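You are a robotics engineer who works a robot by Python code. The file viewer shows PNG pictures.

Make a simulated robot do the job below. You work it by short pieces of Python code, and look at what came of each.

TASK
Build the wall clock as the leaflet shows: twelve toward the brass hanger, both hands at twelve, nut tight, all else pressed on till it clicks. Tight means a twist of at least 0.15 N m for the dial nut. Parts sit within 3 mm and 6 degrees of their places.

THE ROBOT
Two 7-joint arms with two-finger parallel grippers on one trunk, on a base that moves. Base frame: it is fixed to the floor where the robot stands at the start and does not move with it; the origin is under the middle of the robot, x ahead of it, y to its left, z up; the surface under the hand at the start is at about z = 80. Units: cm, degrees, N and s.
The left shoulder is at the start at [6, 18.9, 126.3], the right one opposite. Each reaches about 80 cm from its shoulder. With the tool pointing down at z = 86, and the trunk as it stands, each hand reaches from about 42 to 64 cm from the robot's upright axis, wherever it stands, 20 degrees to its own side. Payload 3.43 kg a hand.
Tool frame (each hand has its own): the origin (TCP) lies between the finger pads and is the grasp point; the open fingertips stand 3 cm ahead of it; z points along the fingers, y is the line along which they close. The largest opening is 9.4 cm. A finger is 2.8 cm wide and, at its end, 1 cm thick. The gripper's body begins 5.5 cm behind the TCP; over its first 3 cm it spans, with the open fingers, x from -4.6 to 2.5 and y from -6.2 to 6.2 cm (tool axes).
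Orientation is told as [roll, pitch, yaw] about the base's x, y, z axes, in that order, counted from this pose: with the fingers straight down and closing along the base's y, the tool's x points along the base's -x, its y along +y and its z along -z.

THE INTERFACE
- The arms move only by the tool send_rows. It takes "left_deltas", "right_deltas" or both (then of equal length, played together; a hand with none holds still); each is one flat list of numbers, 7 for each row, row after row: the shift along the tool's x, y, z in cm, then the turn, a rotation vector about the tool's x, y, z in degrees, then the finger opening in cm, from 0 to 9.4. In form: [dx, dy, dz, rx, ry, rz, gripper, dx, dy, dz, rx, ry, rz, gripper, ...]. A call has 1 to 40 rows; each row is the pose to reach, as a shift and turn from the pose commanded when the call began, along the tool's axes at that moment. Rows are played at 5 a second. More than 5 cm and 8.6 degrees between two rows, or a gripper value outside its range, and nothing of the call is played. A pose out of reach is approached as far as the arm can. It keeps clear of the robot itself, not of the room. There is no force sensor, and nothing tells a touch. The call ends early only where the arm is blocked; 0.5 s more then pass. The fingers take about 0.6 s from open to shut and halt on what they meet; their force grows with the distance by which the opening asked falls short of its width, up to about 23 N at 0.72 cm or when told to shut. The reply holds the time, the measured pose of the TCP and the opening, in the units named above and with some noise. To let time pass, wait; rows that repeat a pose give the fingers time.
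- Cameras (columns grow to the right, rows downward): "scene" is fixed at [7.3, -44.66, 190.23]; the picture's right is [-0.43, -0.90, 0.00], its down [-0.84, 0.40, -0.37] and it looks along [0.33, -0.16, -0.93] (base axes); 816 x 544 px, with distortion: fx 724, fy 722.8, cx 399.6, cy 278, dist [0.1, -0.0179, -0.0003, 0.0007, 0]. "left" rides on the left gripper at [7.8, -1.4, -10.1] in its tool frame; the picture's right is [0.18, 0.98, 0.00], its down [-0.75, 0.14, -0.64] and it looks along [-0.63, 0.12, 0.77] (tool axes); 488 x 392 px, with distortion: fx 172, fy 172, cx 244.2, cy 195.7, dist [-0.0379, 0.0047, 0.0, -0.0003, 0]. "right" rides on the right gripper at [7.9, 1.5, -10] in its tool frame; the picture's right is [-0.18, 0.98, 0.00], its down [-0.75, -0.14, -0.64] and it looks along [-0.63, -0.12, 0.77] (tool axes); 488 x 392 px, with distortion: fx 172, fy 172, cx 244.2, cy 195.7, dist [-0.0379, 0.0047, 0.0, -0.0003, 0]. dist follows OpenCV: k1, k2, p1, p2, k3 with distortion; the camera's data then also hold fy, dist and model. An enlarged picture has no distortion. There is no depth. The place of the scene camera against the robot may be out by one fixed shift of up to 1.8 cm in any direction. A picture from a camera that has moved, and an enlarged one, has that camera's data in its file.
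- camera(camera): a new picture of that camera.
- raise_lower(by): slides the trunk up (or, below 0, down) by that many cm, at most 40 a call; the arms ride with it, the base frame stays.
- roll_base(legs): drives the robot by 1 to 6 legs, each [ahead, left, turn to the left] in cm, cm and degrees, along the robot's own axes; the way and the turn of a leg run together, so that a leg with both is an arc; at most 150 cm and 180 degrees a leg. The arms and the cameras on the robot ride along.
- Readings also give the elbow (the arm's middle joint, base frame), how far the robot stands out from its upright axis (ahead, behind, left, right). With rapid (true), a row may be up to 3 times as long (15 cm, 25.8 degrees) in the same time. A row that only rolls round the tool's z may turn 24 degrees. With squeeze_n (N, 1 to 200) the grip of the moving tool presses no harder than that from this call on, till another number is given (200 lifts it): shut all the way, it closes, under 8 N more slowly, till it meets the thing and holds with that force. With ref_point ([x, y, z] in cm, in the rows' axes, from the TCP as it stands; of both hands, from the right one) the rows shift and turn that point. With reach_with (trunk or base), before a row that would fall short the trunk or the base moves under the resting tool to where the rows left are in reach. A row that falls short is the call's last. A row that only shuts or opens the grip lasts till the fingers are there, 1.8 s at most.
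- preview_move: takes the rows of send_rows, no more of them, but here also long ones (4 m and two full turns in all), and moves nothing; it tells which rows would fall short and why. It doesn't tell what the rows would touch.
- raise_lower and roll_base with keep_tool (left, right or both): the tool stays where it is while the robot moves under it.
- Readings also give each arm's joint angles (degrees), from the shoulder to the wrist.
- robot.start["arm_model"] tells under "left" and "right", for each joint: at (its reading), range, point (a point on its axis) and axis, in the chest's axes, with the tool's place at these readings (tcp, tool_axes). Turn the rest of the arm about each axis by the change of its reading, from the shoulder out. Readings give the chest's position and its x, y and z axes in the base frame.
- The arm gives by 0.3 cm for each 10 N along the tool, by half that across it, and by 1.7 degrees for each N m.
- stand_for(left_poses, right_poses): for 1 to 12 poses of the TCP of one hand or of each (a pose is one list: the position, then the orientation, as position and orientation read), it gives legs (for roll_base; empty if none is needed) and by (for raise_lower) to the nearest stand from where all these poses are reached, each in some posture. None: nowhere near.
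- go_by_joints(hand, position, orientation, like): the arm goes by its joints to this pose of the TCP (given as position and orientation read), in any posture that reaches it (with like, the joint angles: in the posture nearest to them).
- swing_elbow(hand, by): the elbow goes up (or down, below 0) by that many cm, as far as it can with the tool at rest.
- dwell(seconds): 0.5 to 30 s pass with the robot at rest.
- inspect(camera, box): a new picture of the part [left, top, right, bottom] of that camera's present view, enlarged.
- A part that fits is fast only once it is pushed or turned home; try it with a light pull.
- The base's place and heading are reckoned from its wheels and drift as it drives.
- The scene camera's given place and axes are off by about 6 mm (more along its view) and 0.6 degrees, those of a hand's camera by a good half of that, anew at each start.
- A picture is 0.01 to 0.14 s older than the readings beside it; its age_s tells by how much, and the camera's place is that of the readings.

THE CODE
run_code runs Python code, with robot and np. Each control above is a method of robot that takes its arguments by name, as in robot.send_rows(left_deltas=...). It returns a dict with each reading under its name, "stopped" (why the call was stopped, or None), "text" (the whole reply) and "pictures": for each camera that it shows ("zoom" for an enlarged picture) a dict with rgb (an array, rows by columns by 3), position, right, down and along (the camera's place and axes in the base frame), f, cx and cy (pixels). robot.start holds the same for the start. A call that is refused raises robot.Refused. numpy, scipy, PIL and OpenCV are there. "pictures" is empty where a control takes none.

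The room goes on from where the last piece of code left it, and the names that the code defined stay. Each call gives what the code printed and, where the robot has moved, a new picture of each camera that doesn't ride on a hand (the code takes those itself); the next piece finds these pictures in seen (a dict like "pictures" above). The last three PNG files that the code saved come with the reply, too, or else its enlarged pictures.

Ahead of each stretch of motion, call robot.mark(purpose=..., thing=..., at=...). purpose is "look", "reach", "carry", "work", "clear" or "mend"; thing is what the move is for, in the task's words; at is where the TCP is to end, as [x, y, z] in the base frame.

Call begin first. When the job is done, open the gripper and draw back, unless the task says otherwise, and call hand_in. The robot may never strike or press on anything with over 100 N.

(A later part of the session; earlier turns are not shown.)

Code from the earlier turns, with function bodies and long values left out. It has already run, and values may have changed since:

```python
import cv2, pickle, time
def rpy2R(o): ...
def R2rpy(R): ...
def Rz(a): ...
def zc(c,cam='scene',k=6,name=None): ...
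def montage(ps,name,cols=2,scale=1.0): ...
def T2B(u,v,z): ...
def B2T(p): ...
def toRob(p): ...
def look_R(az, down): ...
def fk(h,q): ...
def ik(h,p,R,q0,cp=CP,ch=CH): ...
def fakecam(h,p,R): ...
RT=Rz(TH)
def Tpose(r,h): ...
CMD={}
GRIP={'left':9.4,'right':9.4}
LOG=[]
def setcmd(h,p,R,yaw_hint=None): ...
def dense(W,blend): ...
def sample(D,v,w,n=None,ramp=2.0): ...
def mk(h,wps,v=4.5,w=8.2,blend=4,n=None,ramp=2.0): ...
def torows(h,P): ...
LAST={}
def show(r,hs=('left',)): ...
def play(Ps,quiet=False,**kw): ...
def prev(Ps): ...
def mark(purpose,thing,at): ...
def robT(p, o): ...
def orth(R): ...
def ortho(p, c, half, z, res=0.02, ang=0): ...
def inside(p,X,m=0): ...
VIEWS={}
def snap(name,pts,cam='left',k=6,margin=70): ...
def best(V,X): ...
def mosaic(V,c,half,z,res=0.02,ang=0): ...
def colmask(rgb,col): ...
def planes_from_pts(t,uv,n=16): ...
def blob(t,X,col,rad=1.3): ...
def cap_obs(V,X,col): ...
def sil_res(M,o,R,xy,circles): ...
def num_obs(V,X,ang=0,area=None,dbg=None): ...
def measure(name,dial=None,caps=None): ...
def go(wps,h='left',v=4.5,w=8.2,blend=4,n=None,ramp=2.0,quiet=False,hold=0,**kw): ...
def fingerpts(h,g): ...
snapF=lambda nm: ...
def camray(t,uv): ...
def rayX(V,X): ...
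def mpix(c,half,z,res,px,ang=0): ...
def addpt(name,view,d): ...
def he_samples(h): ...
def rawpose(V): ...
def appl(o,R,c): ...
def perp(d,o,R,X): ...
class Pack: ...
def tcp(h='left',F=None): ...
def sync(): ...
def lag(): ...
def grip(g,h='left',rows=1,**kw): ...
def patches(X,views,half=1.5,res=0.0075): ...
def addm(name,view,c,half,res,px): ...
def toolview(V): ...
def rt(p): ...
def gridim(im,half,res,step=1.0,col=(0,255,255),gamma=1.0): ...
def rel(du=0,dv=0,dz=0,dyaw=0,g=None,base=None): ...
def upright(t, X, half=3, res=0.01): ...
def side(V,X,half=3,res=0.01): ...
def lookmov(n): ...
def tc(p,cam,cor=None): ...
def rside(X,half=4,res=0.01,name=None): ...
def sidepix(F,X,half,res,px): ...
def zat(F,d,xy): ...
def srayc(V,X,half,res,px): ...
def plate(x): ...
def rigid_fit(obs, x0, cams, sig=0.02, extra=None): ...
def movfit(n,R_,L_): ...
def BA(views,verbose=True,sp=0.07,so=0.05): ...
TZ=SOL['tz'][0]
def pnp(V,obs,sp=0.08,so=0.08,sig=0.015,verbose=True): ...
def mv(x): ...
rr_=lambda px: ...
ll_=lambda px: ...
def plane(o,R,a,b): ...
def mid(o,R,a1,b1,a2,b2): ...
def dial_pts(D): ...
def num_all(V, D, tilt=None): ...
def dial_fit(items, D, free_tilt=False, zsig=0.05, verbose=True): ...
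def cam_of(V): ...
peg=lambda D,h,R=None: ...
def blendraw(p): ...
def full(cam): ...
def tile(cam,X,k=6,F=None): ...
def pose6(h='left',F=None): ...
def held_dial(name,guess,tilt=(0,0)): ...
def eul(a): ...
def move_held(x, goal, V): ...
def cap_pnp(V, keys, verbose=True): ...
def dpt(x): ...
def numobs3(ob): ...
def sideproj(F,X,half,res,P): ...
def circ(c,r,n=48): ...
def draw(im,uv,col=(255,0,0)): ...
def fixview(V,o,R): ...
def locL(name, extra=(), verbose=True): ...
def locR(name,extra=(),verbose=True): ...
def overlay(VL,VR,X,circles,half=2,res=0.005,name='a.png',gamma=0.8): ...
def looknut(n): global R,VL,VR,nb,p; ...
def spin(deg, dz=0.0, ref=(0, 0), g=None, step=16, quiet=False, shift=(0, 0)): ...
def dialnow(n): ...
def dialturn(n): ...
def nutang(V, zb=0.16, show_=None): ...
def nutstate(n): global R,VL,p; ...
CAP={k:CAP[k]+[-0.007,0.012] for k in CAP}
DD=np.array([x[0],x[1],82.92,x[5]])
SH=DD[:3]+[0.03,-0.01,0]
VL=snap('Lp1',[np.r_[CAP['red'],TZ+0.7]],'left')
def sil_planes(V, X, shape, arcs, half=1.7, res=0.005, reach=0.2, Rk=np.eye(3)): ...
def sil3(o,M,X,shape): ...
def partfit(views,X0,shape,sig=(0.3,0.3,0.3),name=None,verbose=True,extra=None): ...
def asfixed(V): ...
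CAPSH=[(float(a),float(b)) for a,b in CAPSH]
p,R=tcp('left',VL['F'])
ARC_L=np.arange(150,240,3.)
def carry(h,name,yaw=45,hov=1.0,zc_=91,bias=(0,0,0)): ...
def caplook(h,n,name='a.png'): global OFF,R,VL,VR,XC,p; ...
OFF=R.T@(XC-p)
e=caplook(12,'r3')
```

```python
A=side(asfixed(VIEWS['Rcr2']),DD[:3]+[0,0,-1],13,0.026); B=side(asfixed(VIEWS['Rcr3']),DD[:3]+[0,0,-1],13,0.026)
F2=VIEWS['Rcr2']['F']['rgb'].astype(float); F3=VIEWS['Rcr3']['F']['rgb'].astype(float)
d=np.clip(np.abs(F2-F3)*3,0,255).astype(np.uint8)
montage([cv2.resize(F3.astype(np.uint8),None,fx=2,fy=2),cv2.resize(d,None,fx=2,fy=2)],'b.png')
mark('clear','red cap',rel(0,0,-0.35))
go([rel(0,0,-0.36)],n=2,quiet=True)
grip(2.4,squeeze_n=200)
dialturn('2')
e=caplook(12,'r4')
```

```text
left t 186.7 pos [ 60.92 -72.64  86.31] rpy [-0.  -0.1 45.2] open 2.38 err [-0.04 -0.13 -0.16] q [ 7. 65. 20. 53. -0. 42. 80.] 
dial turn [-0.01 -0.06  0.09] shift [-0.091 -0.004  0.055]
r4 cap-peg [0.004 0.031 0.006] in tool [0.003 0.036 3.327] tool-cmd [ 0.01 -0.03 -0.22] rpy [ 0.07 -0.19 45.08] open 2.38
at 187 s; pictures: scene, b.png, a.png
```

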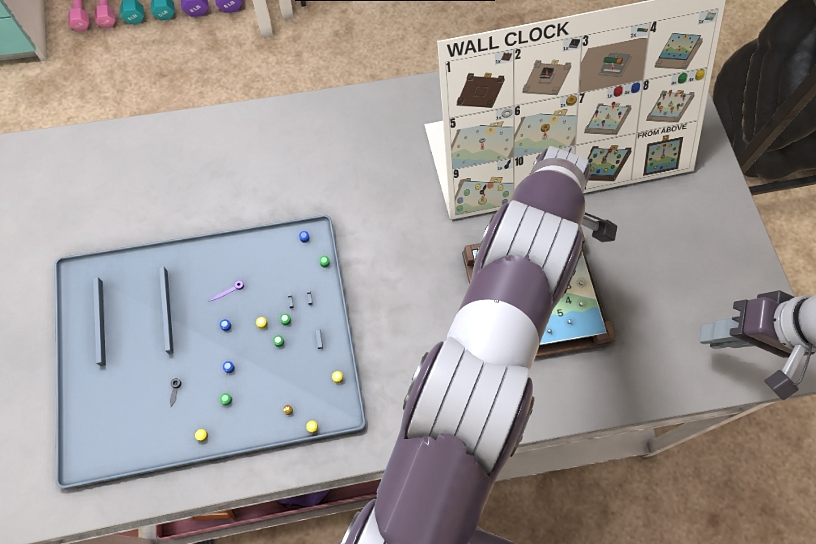

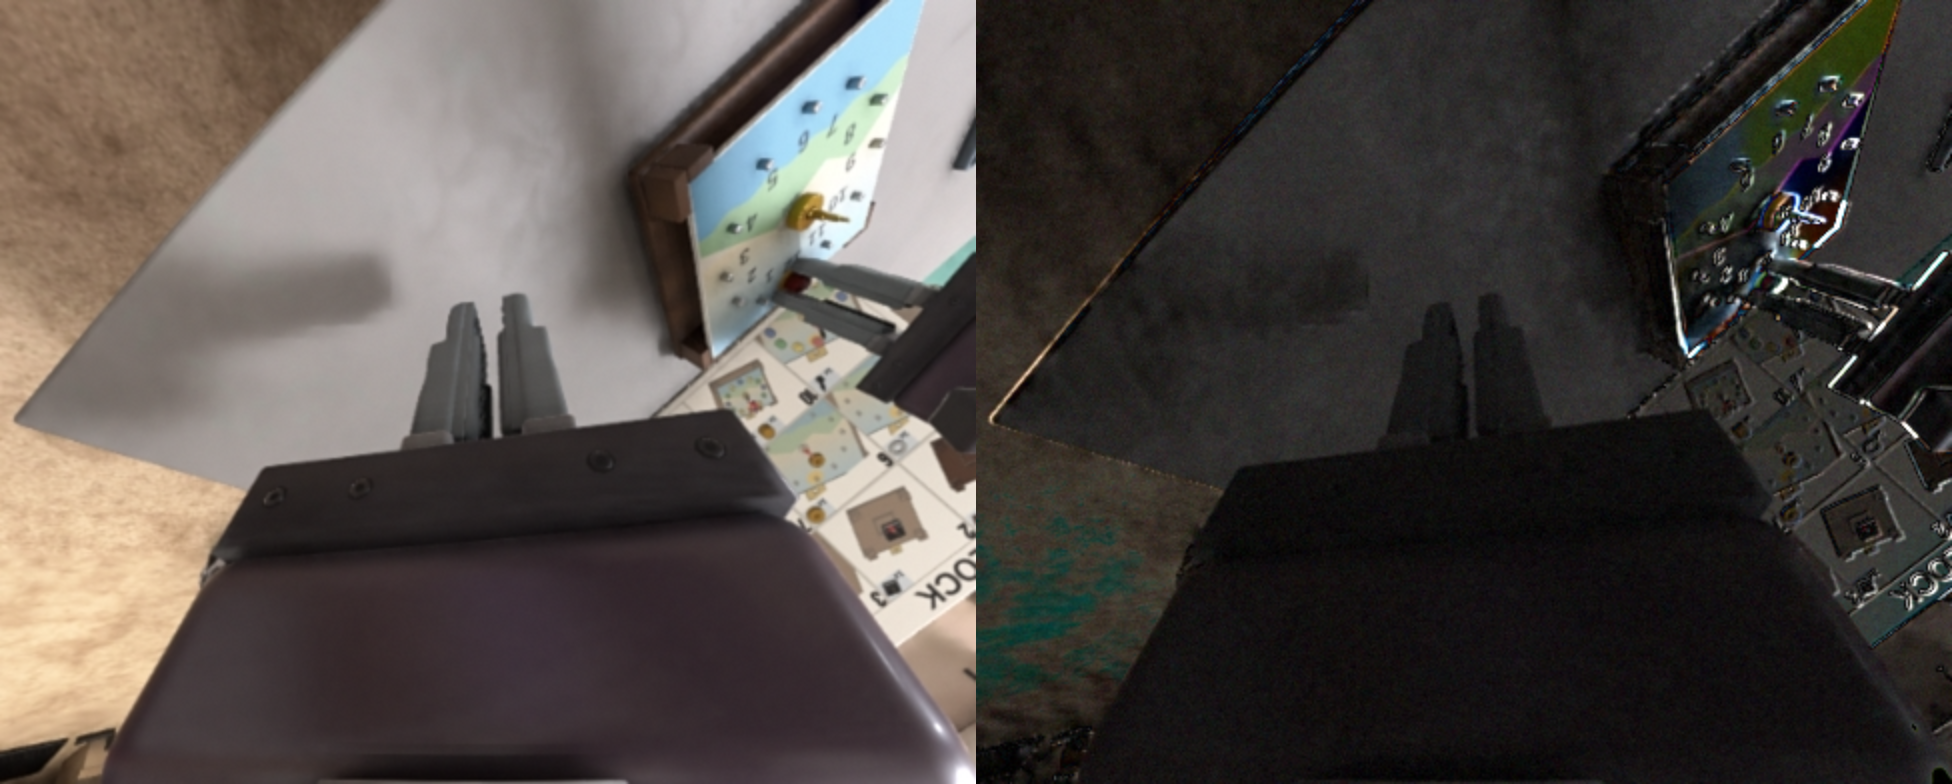

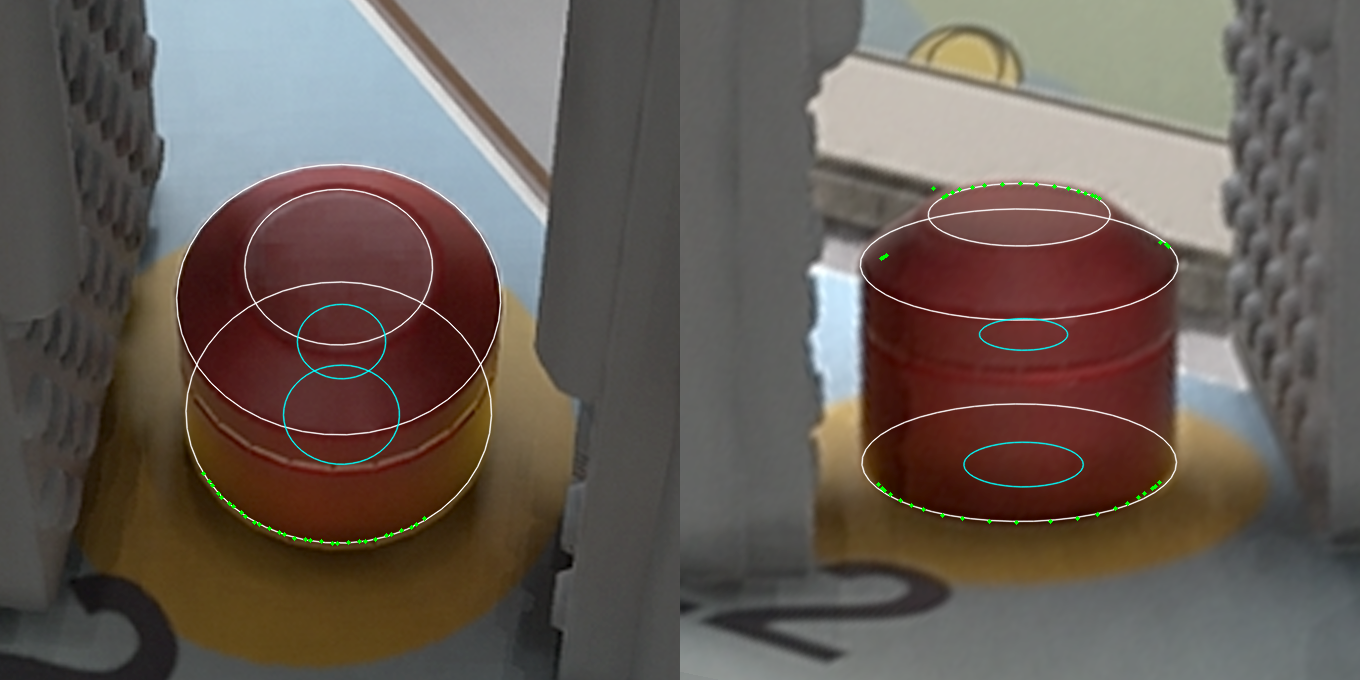

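```python
for i,(c,r) in enumerate(LOG):
    if r['time']>120: break
    pp=RT.T@np.array(r['left_position']); 
    if np.linalg.norm(pp[:2]-DD[:2])<9:
        print(i,r['time'],'cmd',c['left'].round(2),'lag',(pp-c['left'][:3]).round(2),'open',r['left_opening'])
print([k for k in VIEWS])
```

```text
4 21.8 cmd [ 54.8 -73.2  89.5   0.    0.   -1. ] lag [-0.1  -0.23  0.02] open 5.52
5 23.0 cmd [ 54.45 -72.35  85.5    0.     0.    -1.  ] lag [ 0.1   0.21 -0.07] open 5.52
6 24.1 cmd [ 54.3  -72.35  84.55   0.     0.    -1.  ] lag [ 0.06 -0.01  0.36] open 5.55
7 25.1 cmd [ 54.3  -72.35  84.25   0.     0.    -1.  ] lag [ 0.08 -0.03  0.64] open 5.52
8 26.5 cmd [ 54.3  -72.35  85.2    0.     0.    -1.  ] lag [ 0.14 -0.01 -0.14] open 5.52
9 27.4 cmd [ 54.3  -72.35  85.4    0.     0.    -1.  ] lag [ 0.06  0.04 -0.21] open 5.52
10 28.5 cmd [ 54.27 -72.35  86.3    0.     0.    -1.  ] lag [ 0.13  0.   -0.06] open 5.52
11 29.8 cmd [ 54.53 -72.32  85.5    0.4    5.6   -1.  ] lag [ 0.11  0.09 -0.11] open 5.52
12 31.2 cmd [ 54.47 -72.33  84.15   0.4    5.6   -1.3 ] lag [0.18 0.08 0.75] open 5.58
13 32.9 cmd [ 54.44 -72.46  84.4    0.4    5.6   -1.3 ] lag [0.1  0.12 0.49] open 5.54
14 34.0 cmd [ 54.41 -72.46  83.9    0.4    5.6   -1.3 ] lag [0.12 0.11 0.98] open 5.54
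15 35.5 cmd [ 54.46 -72.38  84.9    0.4    5.6   -1.3 ] lag [ 0.12  0.04 -0.01] open 6.49
16 36.8 cmd [ 54.26 -72.38  85.32   0.2    0.2   -1.  ] lag [ 0.1   0.1  -0.11] open 6.46
17 37.8 cmd [ 54.26 -72.38  85.32   0.2    0.2   -1.  ] lag [ 0.09  0.04 -0.11] open 5.48
18 39.0 cmd [ 54.26 -72.38  84.67   0.2    0.2   -1.  ] lag [ 0.04 -0.07  0.53] open 5.48
19 40.0 cmd [ 54.26 -72.38  85.59   0.2    0.2   -1.  ] lag [ 0.17  0.19 -0.09] open 5.48
20 41.3 cmd [ 54.26 -72.38  87.99   0.2    0.2   -1.  ] lag [ 0.12  0.17 -0.11] open 5.48
21 42.5 cmd [ 54.26 -72.38  86.14   0.2    0.2   -1.  ] lag [ 0.06 -0.02 -0.17] open 5.48
22 44.0 cmd [ 54.26 -72.4   85.14   0.2    0.2   -1.  ] lag [0.08 0.02 0.04] open 5.48
23 45.5 cmd [ 54.26 -72.4   84.24   0.2    0.2   -1.  ] lag [0.08 0.01 0.93] open 5.5
24 46.8 cmd [ 54.26 -72.4   85.57   0.2    0.2   -1.  ] lag [ 0.05  0.11 -0.14] open 5.52
25 48.1 cmd [ 54.26 -72.4   87.97   0.2    0.2   -1.  ] lag [ 0.12  0.05 -0.1 ] open 5.52
26 49.4 cmd [ 54.26 -72.4   86.32   0.2    0.2   -1.  ] lag [ 0.01 -0.01 -0.22] open 5.52
27 50.7 cmd [ 54.26 -72.41  85.43   0.2    0.2   -1.  ] lag [ 0.15 -0.04 -0.24] open 5.52
28 52.1 cmd [ 54.26 -72.41  84.23   0.2    0.2   -1.  ] lag [0.05 0.02 1.01] open 5.53
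29 53.5 cmd [ 54.26 -72.41  85.38   0.2    0.2   -1.  ] lag [ 0.09  0.   -0.1 ] open 6.49
33 61.8 cmd [ 52.28 -72.35  87.2    0.     0.    -0.45] lag [ 0.11 -0.23  0.04] open 4.92
34 62.8 cmd [ 52.15 -72.43  87.24   0.14  -0.02  -0.68] lag [ 0.04 -0.01 -0.09] open 4.92
35 64.5 cmd [ 52.15 -72.42  85.99   0.14  -0.02  -0.68] lag [-0.    0.06  0.11] open 4.92
36 66.5 cmd [ 51.43 -72.42  87.09   0.14  -0.02  -0.68] lag [-0.05  0.01 -0.02] open 4.56
37 67.3 cmd [ 51.43 -72.42  87.09   0.14  -0.02  -0.68] lag [-0.06  0.01 -0.03] open 0.0
38 68.9 cmd [ 51.43 -72.42  85.39   0.14  -0.02  -0.68] lag [-0.04  0.11  0.45] open 0.0
43 82.5 cmd [ 54.1  -79.11  90.6    1.6    0.    -0.95] lag [ 0.45 -0.17 -0.27] open 0.49
44 83.7 cmd [ 54.11 -79.26  90.09   2.79   0.24   2.1 ] lag [-0.23  0.    0.1 ] open 0.49
45 85.6 cmd [ 54.24 -79.33  87.63   3.19   0.41   2.4 ] lag [ 0.02  0.07 -0.  ] open 0.49
46 87.7 cmd [ 54.15 -79.29  86.33   3.23   0.61   2.1 ] lag [-0.15 -0.09  0.03] open 0.49
47 88.7 cmd [ 54.15 -79.27  85.63   2.98   0.61   2.1 ] lag [-0.15 -0.1   0.68] open 0.49
48 90.0 cmd [ 54.15 -79.27  86.38   2.98   0.61   2.1 ] lag [-0.07  0.13  0.05] open 1.78
54 103.2 cmd [ 54.09 -72.39  90.11   0.     0.    45.  ] lag [-0.11 -0.12  0.05] open 1.4
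55 104.8 cmd [ 54.14 -72.5   87.59  -0.04   0.04  45.15] lag [-0.09  0.16 -0.02] open 1.4
56 106.4 cmd [ 54.11 -72.46  86.34  -0.04   0.04  45.15] lag [ 0.03 -0.06 -0.01] open 1.4
57 107.2 cmd [ 54.11 -72.46  86.39  -0.04   0.04  45.15] lag [ 0.03 -0.1  -0.06] open 2.42
61 115.4 cmd [ 54.06 -72.4   90.11   0.     0.   122.  ] lag [ 0.18  0.09 -0.05] open 2.28
62 116.8 cmd [ 54.11 -72.24  87.75   0.01  -0.01 121.89] lag [-0.07 -0.21 -0.03] open 2.28
63 118.2 cmd [ 54.06 -72.15  87.2    0.01  -0.01 121.89] lag [-0.04 -0.02 -0.07] open 2.28
64 119.1 cmd [ 54.08 -72.17  86.85   0.01  -0.01 121.89] lag [-0.17 -0.12  0.02] open 2.28
['S0', 'L4', 'R4', 'L5', 'L6', 'L7', 'S7', 'L8', 'R8', 'L9', 'R9', 'L10', 'R10', 'L11', 'R11', 'Rtmp', 'L12', 'R12', 'L13', 'R13', 'L14', 'R14', 'L15', 'R15', 'R16', 'L17', 'R17', 'S18', 'R1x', 'L19', 'S19', 'R19', 'L20', 'L21', 'R21', 'L22', 'R22', 'R23', 'S24', 'L24', 'R24', 'L25', 'L26', 'S27', 'L27', 'R27', 'L28', 'L29', 'L30', 'L31', 'S32', 'L32', 'S33', 'R33', 'L33', 'L34', 'L35', 'R35', 'L36', 'R36', 'L37', 'R37', 'S37', 'L38', 'L39', 'R39', 'L40', 'R40', 'L41', 'R41', 'L42', 'R42', 'L43', 'R43', 'Ln3', 'Rn3', 'Ln4', 'Rn4', 'Ln5', 'Rn5', 'Ln6', 'Rn6', 'Ln7', 'Ln8', 'Rn8', 'Ln9', 'Ln10', 'Rn10', 'Ln11', 'Ln12', 'Rn12', 'Rd0', 'Rd1', 'Ln13', 'Rn13', 'Lta', 'Rda', 'Ltb0', 'Rdb0', 'Ltb1', 'Rdb1', 'Ltb2', 'Rdb2', 'Ltb3', 'Rdb3', 'Ltb4', 'Rdb4', 'Ln14', 'Rn14', 'Ltc0', 'Rdc0', 'Ltc1', 'Rdc1', 'Ltc2', 'Rdc2', 'Ltc3', 'Rdc3', 'Ln15', 'Rn15', 'Ltd0', 'Rdd0', 'Ltd1', 'Rdd1', 'Ln16', 'Rn16', 'Lte0', 'Rde0', 'Lte1', 'Rde1', 'Lte2', 'Rde2', 'Ln17', 'Rn17', 'S20', 'S21', 'Lp0', 'Lp1', 'Lcr0', 'Rcr0', 'Lcr1', 'Rcr1', 'Lcr2', 'Rcr2', 'Lcr3', 'Rcr3', 'Rd2', 'Lcr4', 'Rcr4']
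at 187 s; pictures: none, as the robot has not moved
```

```python
INTRAY=[k for k in CAP if k!='red']
def seg_pts(a,b,n=40): return np.linspace(a,b,n)
def rect_pts(u0,u1,v0,v1): return np.concatenate([seg_pts((u0,v0),(u1,v0)),seg_pts((u1,v0),(u1,v1)),seg_pts((u1,v1),(u0,v1)),seg_pts((u0,v1),(u0,v0))])
FIXO=np.concatenate([rect_pts(59.8,62.1,-34.6,-33.85),rect_pts(59.8,62.1,-37.6,-36.9),rect_pts(52.2,55.5,-38.1,-37.2),rect_pts(56,71,-15.6,-14.3),
  seg_pts((74,-42.4),(39,-41.8),400),seg_pts((39.0,-41.8),(39.6,-8),400),seg_pts((74.2,-42.4),(74.8,-8),400)])
EXTRA={'hour':([51.1,-15.5],0.75),'min':([65.3,-26.6],0.72),'top':([44.0,-31.35],0.68)}
BLADES={'hour':seg_pts((51.1,-15.5),(47.9,-14.55)),'min':seg_pts((65.3,-26.6),(63.5,-21.5))}
def clear(c,yaw,g,skip=()):
    D=[(FIXO,0)]+[(CAP[k][None],0.8) for k in INTRAY if k not in skip]+[(np.array([v[0]]),v[1]) for k,v in EXTRA.items() if k not in skip]+[(v,0.35) for k,v in BLADES.items() if k not in skip]
    m=9
    for P,r in D:
        q=np.abs((P-c)@Rz(yaw)[:2,:2]); dx=np.maximum(q[:,0]-1.38,0); dy=np.maximum(np.maximum(q[:,1]-(g/2+1.03),0.7-q[:,1]),0)
        m=min(m,np.hypot(dx,dy).min()-r)
    return m
for k in INTRAY: print(k,[round(float(clear(CAP[k],y,2.7,(k,))),2) for y in range(-15,136,15)])
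ZG=83.85
def reach(k,name,yaw=45,g=2.8,off=(0,0),lift=91.5):
    T=np.r_[CAP[k]+off,ZG]; c=CMD['left']
    mark('reach',name,T)
    go([np.r_[c[:2],lift,0,0,c[5],GRIP['left']],np.r_[T[:2],89,0,0,yaw,g],np.r_[T,0,0,yaw,g]],blend=[2.0,3.0],hold=1)
def refit():
    global DD,SH
    VS=snap('Sx',dial_pts(DD),'scene',margin=75); ob=num_all(VS,DD); o,Rc=cam_of(VS)
    if len(ob)>=6:
        x=dial_fit([(o,Rc,ob)],DD,zsig=0.01,verbose=False); D2=np.array([x[0],x[1],82.92,x[5]]); print('dial moved',(D2-DD).round(2),len(ob))
        SH=SH+np.r_[(D2-DD)[:2],0]; DD=D2
    return VS
def inhand(k,name='b.png'):
    global VL,OFF
    VL=snap('Lp'+k,[np.r_[CAP[k],TZ+0.7]],'left'); p,R=tcp('left',VL['F'])
    X,_=partfit([(asfixed(VL),ARC_L)],np.r_[p[:2],TZ-0.1],CAPSH,(0.3,0.3,0.01),name,False)
    OFF=R.T@(X-p); print(k,'in tool',OFF.round(3),'vs CAP',(X[:2]-CAP[k]).round(2),'tool-cmd',(p-CMD['left'][:3]).round(2),'open',LAST['left_opening'])
    return OFF
reach('b2','blue cap')
refit()
inhand('b2','a.png')
```

```text
b1 [0.76, 1.25, 0.69, 0.27, 0.01, 0.0, 0.04, 0.27, 0.01, 0.0, 0.04]
b2 [2.23, 2.35, 2.07, 2.08, 2.39, 2.07, 1.92, 1.96, 2.22, 2.07, 1.92]
b3 [2.73, 2.64, 2.24, 1.68, 1.38, 1.47, 1.72, 1.64, 1.38, 1.47, 1.91]
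g1 [0.0, 0.0, 0.0, 0.0, 0.0, 0.0, 0.0, 0.28, 0.0, 0.0, 0.0]
g2 [0.41, 0.35, 0.0, 0.0, 0.0, 0.0, 0.0, 0.0, 0.0, 0.23, 0.35]
g3 [0.71, 1.11, 0.6, 0.11, 0.21, 0.42, 0.38, 0.11, 0.21, 0.77, 0.78]
g4 [2.73, 2.64, 2.24, 1.68, 1.38, 1.47, 1.72, 1.64, 1.38, 1.47, 1.91]
y1 [0.41, 0.49, 0.32, 0.13, 0.53, 1.08, 0.84, 0.52, 0.7, 0.88, 0.35]
y2 [0.0, 0.11, 0.0, 0.0, 0.0, 0.16, 0.6, 1.09, 0.53, 0.11, 0.0]
y3 [1.47, 1.96, 1.4, 0.98, 0.71, 0.63, 0.74, 0.98, 0.72, 0.63, 0.74]
y4 [0.0, 0.15, 0.0, 0.0, 0.0, 0.0, 0.0, 0.0, 0.0, 0.0, 0.0]
left t 190.1 pos [ 58.71 -23.82  83.85] rpy [-0.2 -0.2 45.1] open 2.8 err [-0.28 -0.02 -0.  ] q [68. 54. 32. 68.  0. 26. 19.] 
dial moved [-0.   -0.02  0.    0.08] 12
b2 in tool [-0.18  -0.215  3.747] vs CAP [ 0.06 -0.06] tool-cmd [-0.24 -0.03  0.02] open 2.8
at 190 s; pictures: scene, a.png
```

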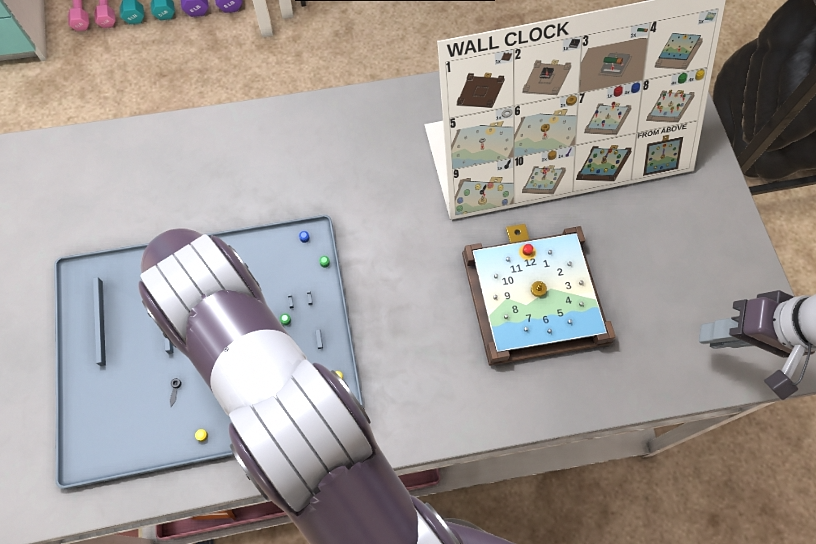

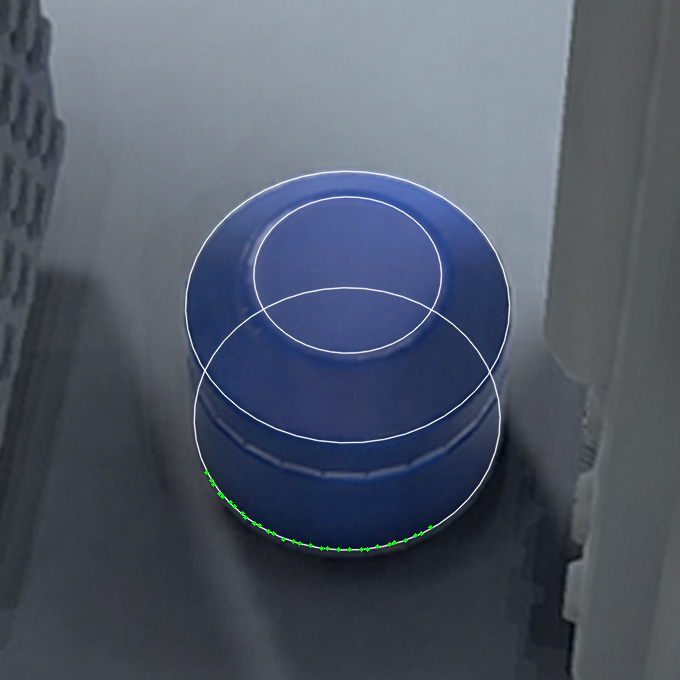

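```python
def close_on(k,name,tol=0.17):
    global OFF
    mark('reach',name,CMD['left'])
    d=rpy2R(CMD['left'][3:])@np.r_[OFF[:2],0]
    dz=float(np.clip(OFF[2]-3.75,-0.3,0.3)) if abs(OFF[2]-3.75)>0.17 else 0
    if abs(OFF[1])>tol or abs(OFF[0])>0.3 or dz: go([rel(d[0],d[1],-dz,0,2.2)],n=1,quiet=True)
    grip(0.0,quiet=True); inhand(k)
    assert 1.4<LAST['left_opening']<1.62
    INTRAY.remove(k)
SEAT=np.array([0.005,0.03,0.0])
close_on('b2','blue cap')
carry(3,'blue cap',hov=1.15)
e=caplook(3,'b0')
```

```text
b2 in tool [-0.005 -0.004  3.765] vs CAP [ 0.17 -0.08] tool-cmd [-0.13 -0.05  0.04] open 1.49
left t 195.0 pos [ 53.88 -79.3   87.81] rpy [-0.1 -0.2 45.1] open 1.49 err [-0.09 -0.12 -0.02] q [-4. 60. 22. 57. -0. 40. 91.] 
b0 cap-peg [ 0.014 -0.078  1.121] in tool [ 0.044 -0.011  3.66 ] tool-cmd [ 0.03 -0.04 -0.13] rpy [-0.12 -0.18 45.13] open 1.49
at 195 s; pictures: scene, b.png, a.png
```

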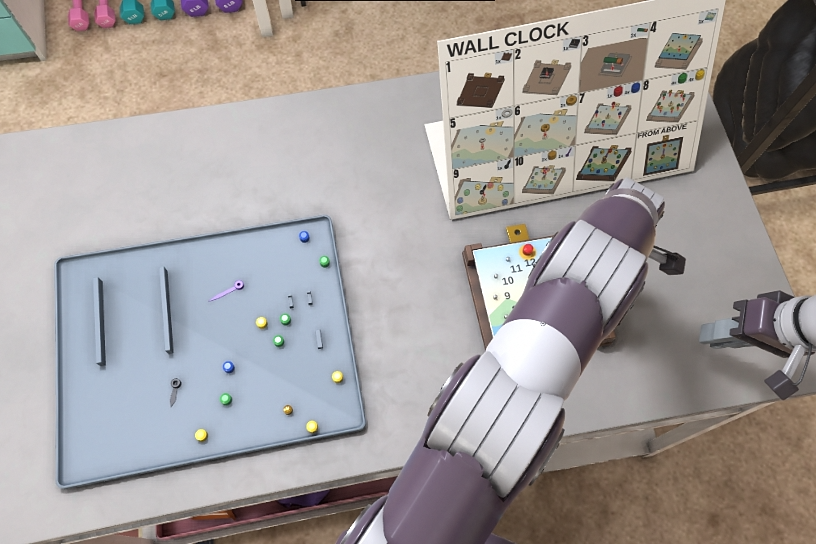

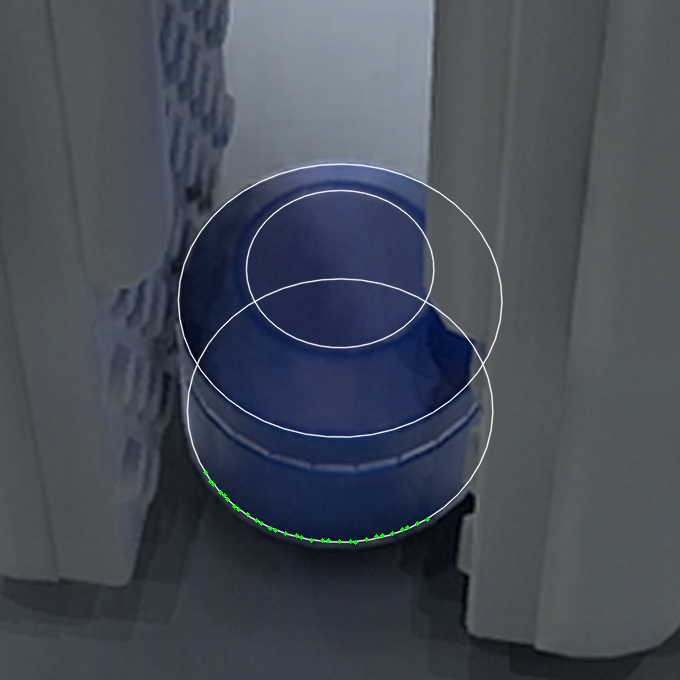

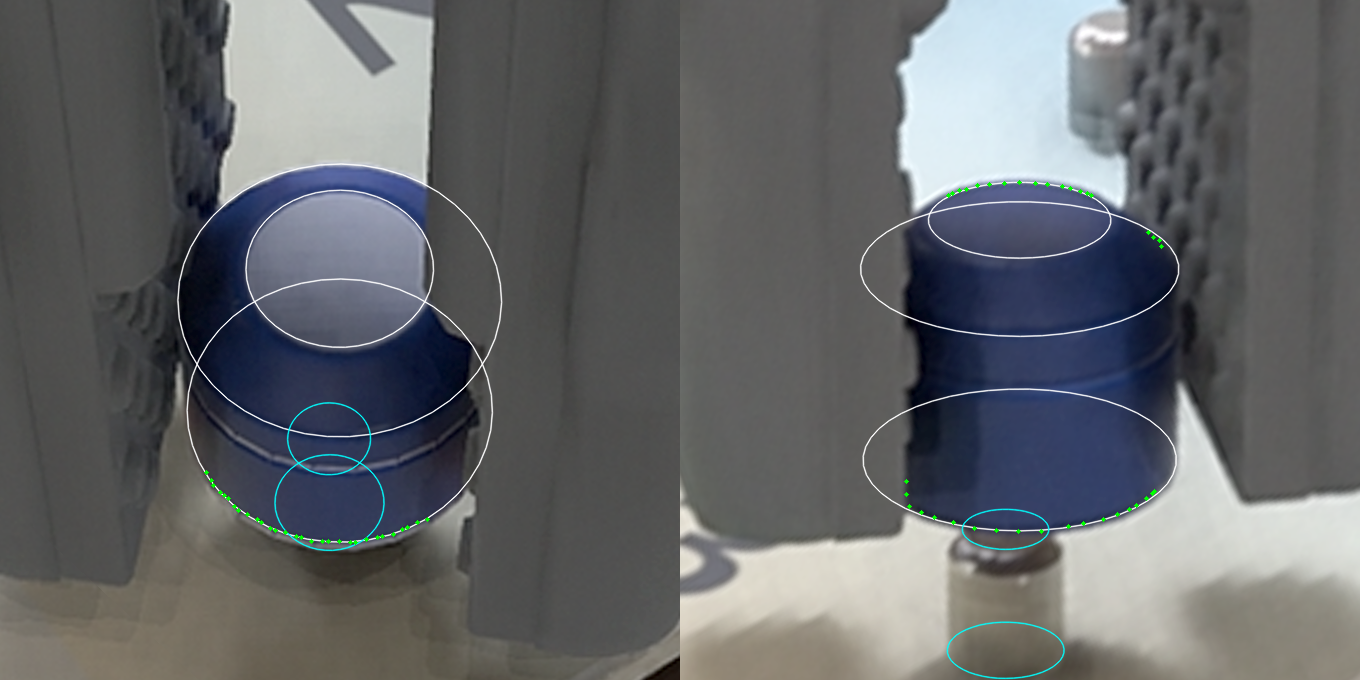

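```python
def dial_lift(h,ref):
    o,Rc=dialnow('x'); dR=ref[1]@Rc.T; P=peg(DD,h)
    return (ref[0]+dR@(P-o)-P)
def put_on(h,name,e):
    global OFF,REF
    OFF=R.T@(XC-p); REF=dialnow('r'); zs=DD[2]+OFF[2]; d=-(e-SEAT)[:2]
    assert np.hypot(*d)<0.3 and e[2]>0.6, 'not over the peg'
    dz=zs+0.33-CMD['left'][2]
    mark('carry',name,rel(d[0],d[1],dz))
    go([rel(d[0],d[1],-max(0,e[2]-0.95)),rel(d[0],d[1],dz)],n=4,blend=0.05,quiet=True)
    e=caplook(h,'on',None)
    assert e[2]<0.5, 'cap did not enter'
    dz=zs-0.42-CMD['left'][2]
    mark('work',name,rel(0,0,dz))
    go([rel(0,0,dz)],n=3,quiet=True)
    e1=caplook(h,'pressed','b.png')
    assert e1[2]<0.06, 'not home'
    zs=p[2]
    go([rel(0,0,zs+0.36-CMD['left'][2])],n=3,quiet=True)
    e2=caplook(h,'pulled'); L=dial_lift(h,REF); print('dial lifted at the peg',L.round(2),'tool rose',round(p[2]-zs+L[2],2))
    return e2[2]<0.07 and L[2]>0.06
def let_go(name):
    mark('clear',name,rel(0,0,-0.15))
    go([rel(0,0,-0.15)],n=1,quiet=True); grip(2.15,quiet=True)
print(put_on(3,'blue cap',e))
```

```text
on cap-peg [-0.031  0.02   0.201] in tool [ 0.057 -0.012  3.639] tool-cmd [-0.   -0.05 -0.15] rpy [-0.11 -0.26 45.12] open 1.49
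pressed cap-peg [0.012 0.034 0.015] in tool [ 0.047 -0.001  3.657] tool-cmd [ 0.03 -0.04  0.43] rpy [-0.27 -0.35 45.14] open 1.49
pulled cap-peg [0.033 0.025 0.023] in tool [0.013 0.005 3.721] tool-cmd [ 0.04 -0.09 -0.29] rpy [-0.05 -0.32 45.12] open 1.49
dial lifted at the peg [-0.01  0.06  0.14] tool rose 0.21
True
at 198 s; pictures: scene, b.png, a.png
```

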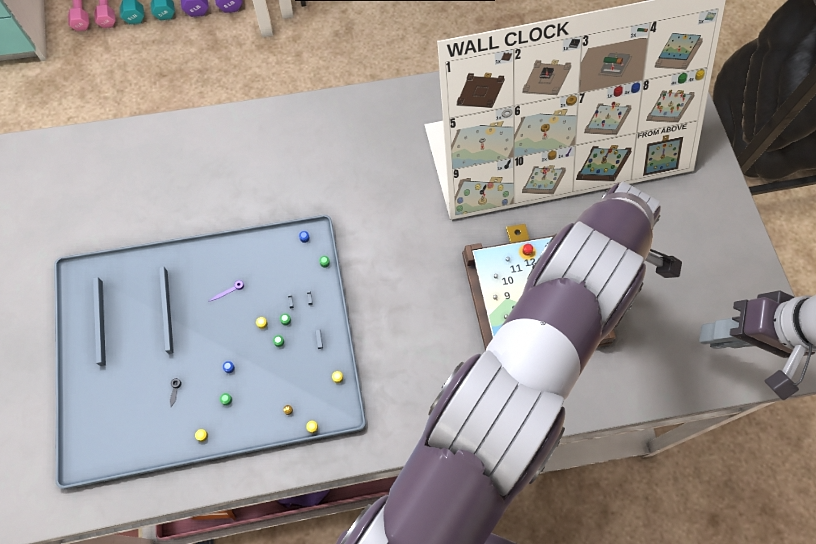

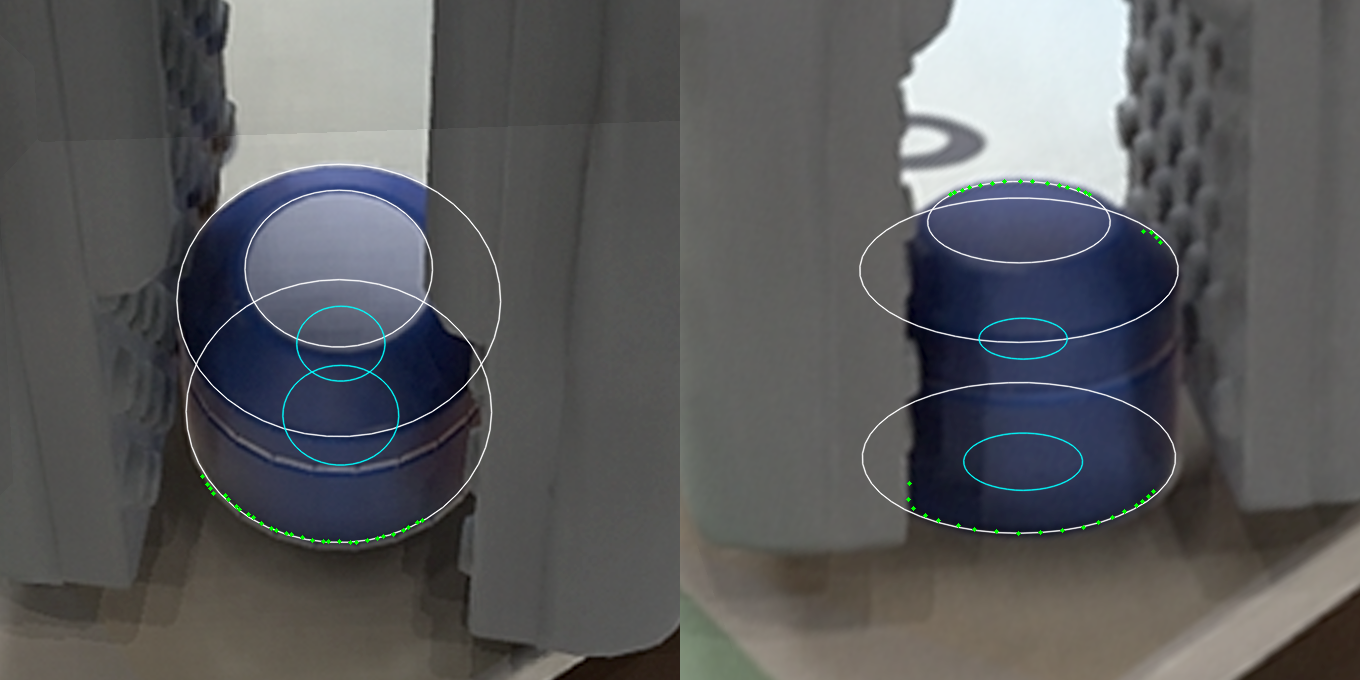

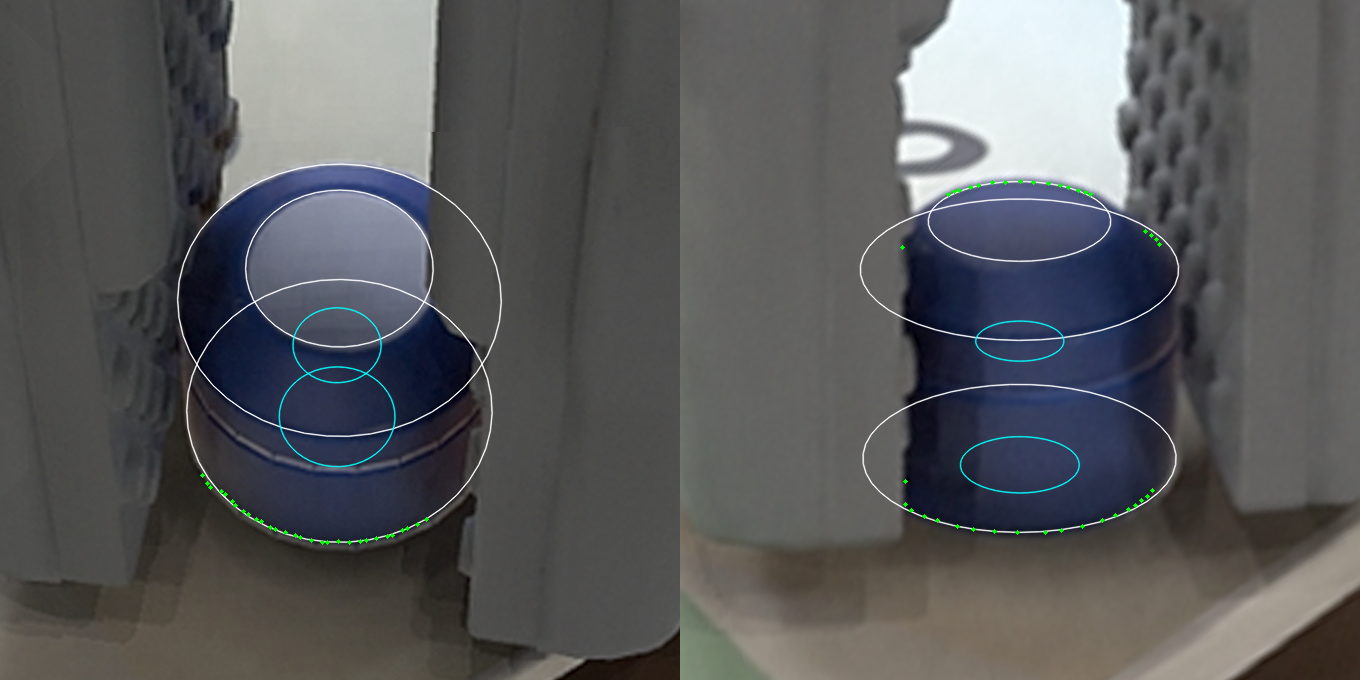

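```python
def inhand(k,name='b.png'):
    global VL,OFF
    VL=snap('Lp'+k,[np.r_[CAP[k],TZ+0.7]],'left'); p,R=tcp('left',VL['F'])
    X,_=partfit([(asfixed(VL),ARC_L)],np.r_[CAP[k] if GRIP['left']>1 else p[:2]+(R@OFF)[:2]*0.5,TZ-0.04],CAPSH,(0.3,0.3,0.01),name,False)
    OFF=R.T@(X-p); print(k,'in tool',OFF.round(3),'vs CAP',(X[:2]-CAP[k]).round(2),'tool-cmd',(p-CMD['left'][:3]).round(2),'open',LAST['left_opening'])
    return OFF
def close_on(k,name,want=(0,0),tol=0.22):
    mark('reach',name,CMD['left'])
    o=OFF[:2]-want; d=rpy2R(CMD['left'][3:])@np.r_[o,0]
    dz=float(np.clip(OFF[2]-3.7,-0.3,0.3)) if abs(OFF[2]-3.7)>0.2 else 0
    assert np.hypot(*o)<0.6
    if abs(o[1])>tol or abs(o[0])>0.35 or dz: go([rel(d[0],d[1],-dz,0,2.2)],n=1,quiet=True)
    grip(0.0,quiet=True); inhand(k,None)
    assert 1.4<LAST['left_opening']<1.62
    INTRAY.remove(k)
def fetch(k,h,name,yaw=45,bias=(0.2,0.0),g=2.8):
    reach(k,name,yaw,g,off=bias); refit(); inhand(k,'b.png')
    close_on(k,name)
    carry(h,name,hov=1.15,bias=np.array([0,0.05,0]))
    return caplook(h,'hover')
let_go('blue cap')
e=fetch('b3',6,'blue cap')
```

```text
left t 202.9 pos [ 52.25 -23.53  83.87] rpy [-0.1  0.  45.4] open 2.8 err [-0.17 -0.02  0.02] q [73. 47. 38. 79.  1. 16. 14.] 
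dial moved [-0.01  0.01  0.   -0.06] 12
b3 in tool [ 0.03  -0.1    3.704] vs CAP [ 0.07 -0.12] tool-cmd [-0.19 -0.02  0.04] open 2.8
b3 in tool [ 0.058 -0.016  3.68 ] vs CAP [ 0.01 -0.07] tool-cmd [-0.17 -0.04  0.01] open 1.52
left t 206.9 pos [ 47.26 -72.14  87.6 ] rpy [-0.2 -0.3 45.4] open 1.52 err [-0.1  -0.05 -0.15] q [-3. 43. 37. 79. -1. 22. 92.] 
hover cap-peg [-0.076  0.01   0.924] in tool [ 0.043 -0.02   3.702] tool-cmd [-0.11 -0.06 -0.2 ] rpy [-0.14 -0.4  45.39] open 1.52
at 207 s; pictures: scene, b.png, a.png
```

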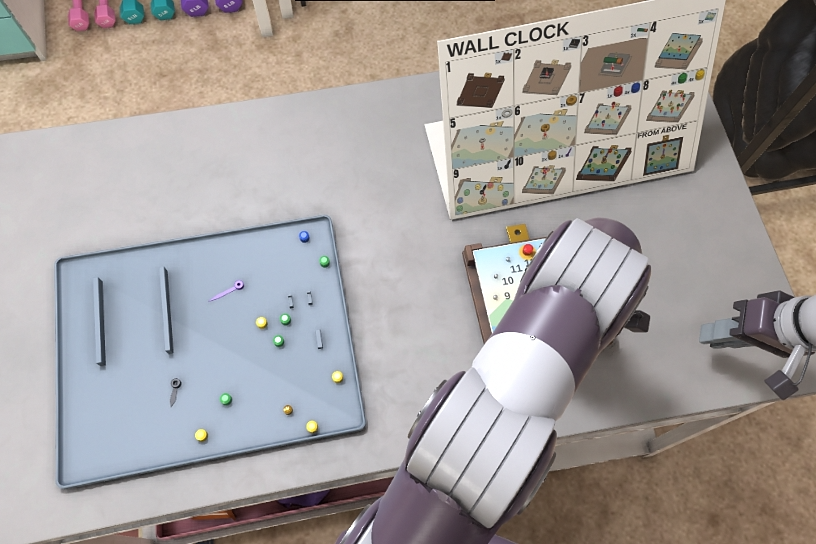

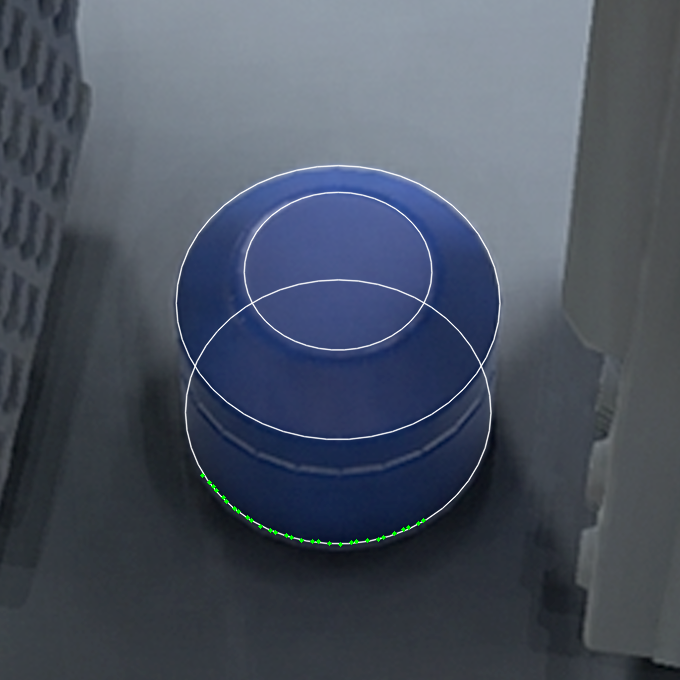

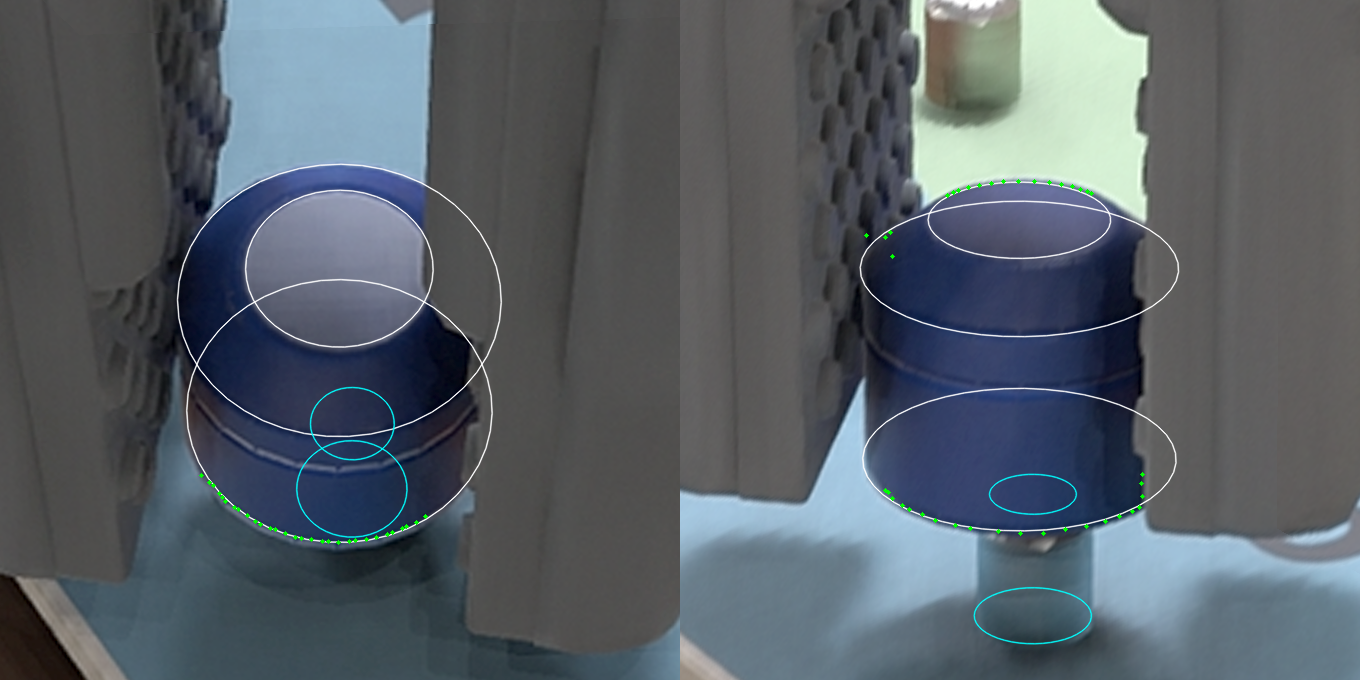

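```python
ok=put_on(6,'blue cap',e); print(ok)
import shutil; shutil.copy('a.png','c.png')
if ok:
    let_go('blue cap')
    e=fetch('b1',9,'blue cap',yaw=0)
    # a view of the rim beside g1, from the pictures taken at this grasp
```

```text
on cap-peg [0.049 0.01  0.15 ] in tool [ 0.074 -0.021  3.644] tool-cmd [-0.05 -0.06 -0.24] rpy [-0.18 -0.41 45.35] open 1.52
pressed cap-peg [ 0.016 -0.003  0.025] in tool [ 0.069 -0.02   3.654] tool-cmd [-0.08 -0.07  0.4 ] rpy [-0.15 -0.36 45.35] open 1.52
pulled cap-peg [ 0.009 -0.002  0.032] in tool [ 0.059 -0.02   3.669] tool-cmd [-0.09 -0.08 -0.34] rpy [-0.13 -0.32 45.41] open 1.52
dial lifted at the peg [0.03 0.06 0.07] tool rose 0.09
True
left t 213.8 pos [ 71.85 -38.04  83.9 ] rpy [ 0.3 -0.3  0.2] open 2.81 err [0.05 0.02 0.05] q [48. 75. 16. 44. -0. 45. -5.] 
dial moved [ 0.03 -0.    0.    0.07] 12
b1 in tool [ 0.121 -0.136  3.708] vs CAP [ 0.09 -0.1 ] tool-cmd [-0.01  0.02  0.04] open 2.81
b1 in tool [ 0.008 -0.015  3.711] vs CAP [ 0.06 -0.02] tool-cmd [-0.15 -0.02  0.04] open 1.49
left t 217.6 pos [ 54.3  -65.68  87.67] rpy [-0.1 -0.3 45.3] open 1.49 err [-0.02 -0.18 -0.11] q [10. 44. 35. 76. -1. 24. 78.] 
hover cap-peg [-0.06   0.006  1.048] in tool [ 0.054 -0.021  3.607] tool-cmd [-0.05 -0.02 -0.21] rpy [-0.1  -0.28 45.14] open 1.49
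at 218 s; pictures: scene, c.png, b.png, a.png
```

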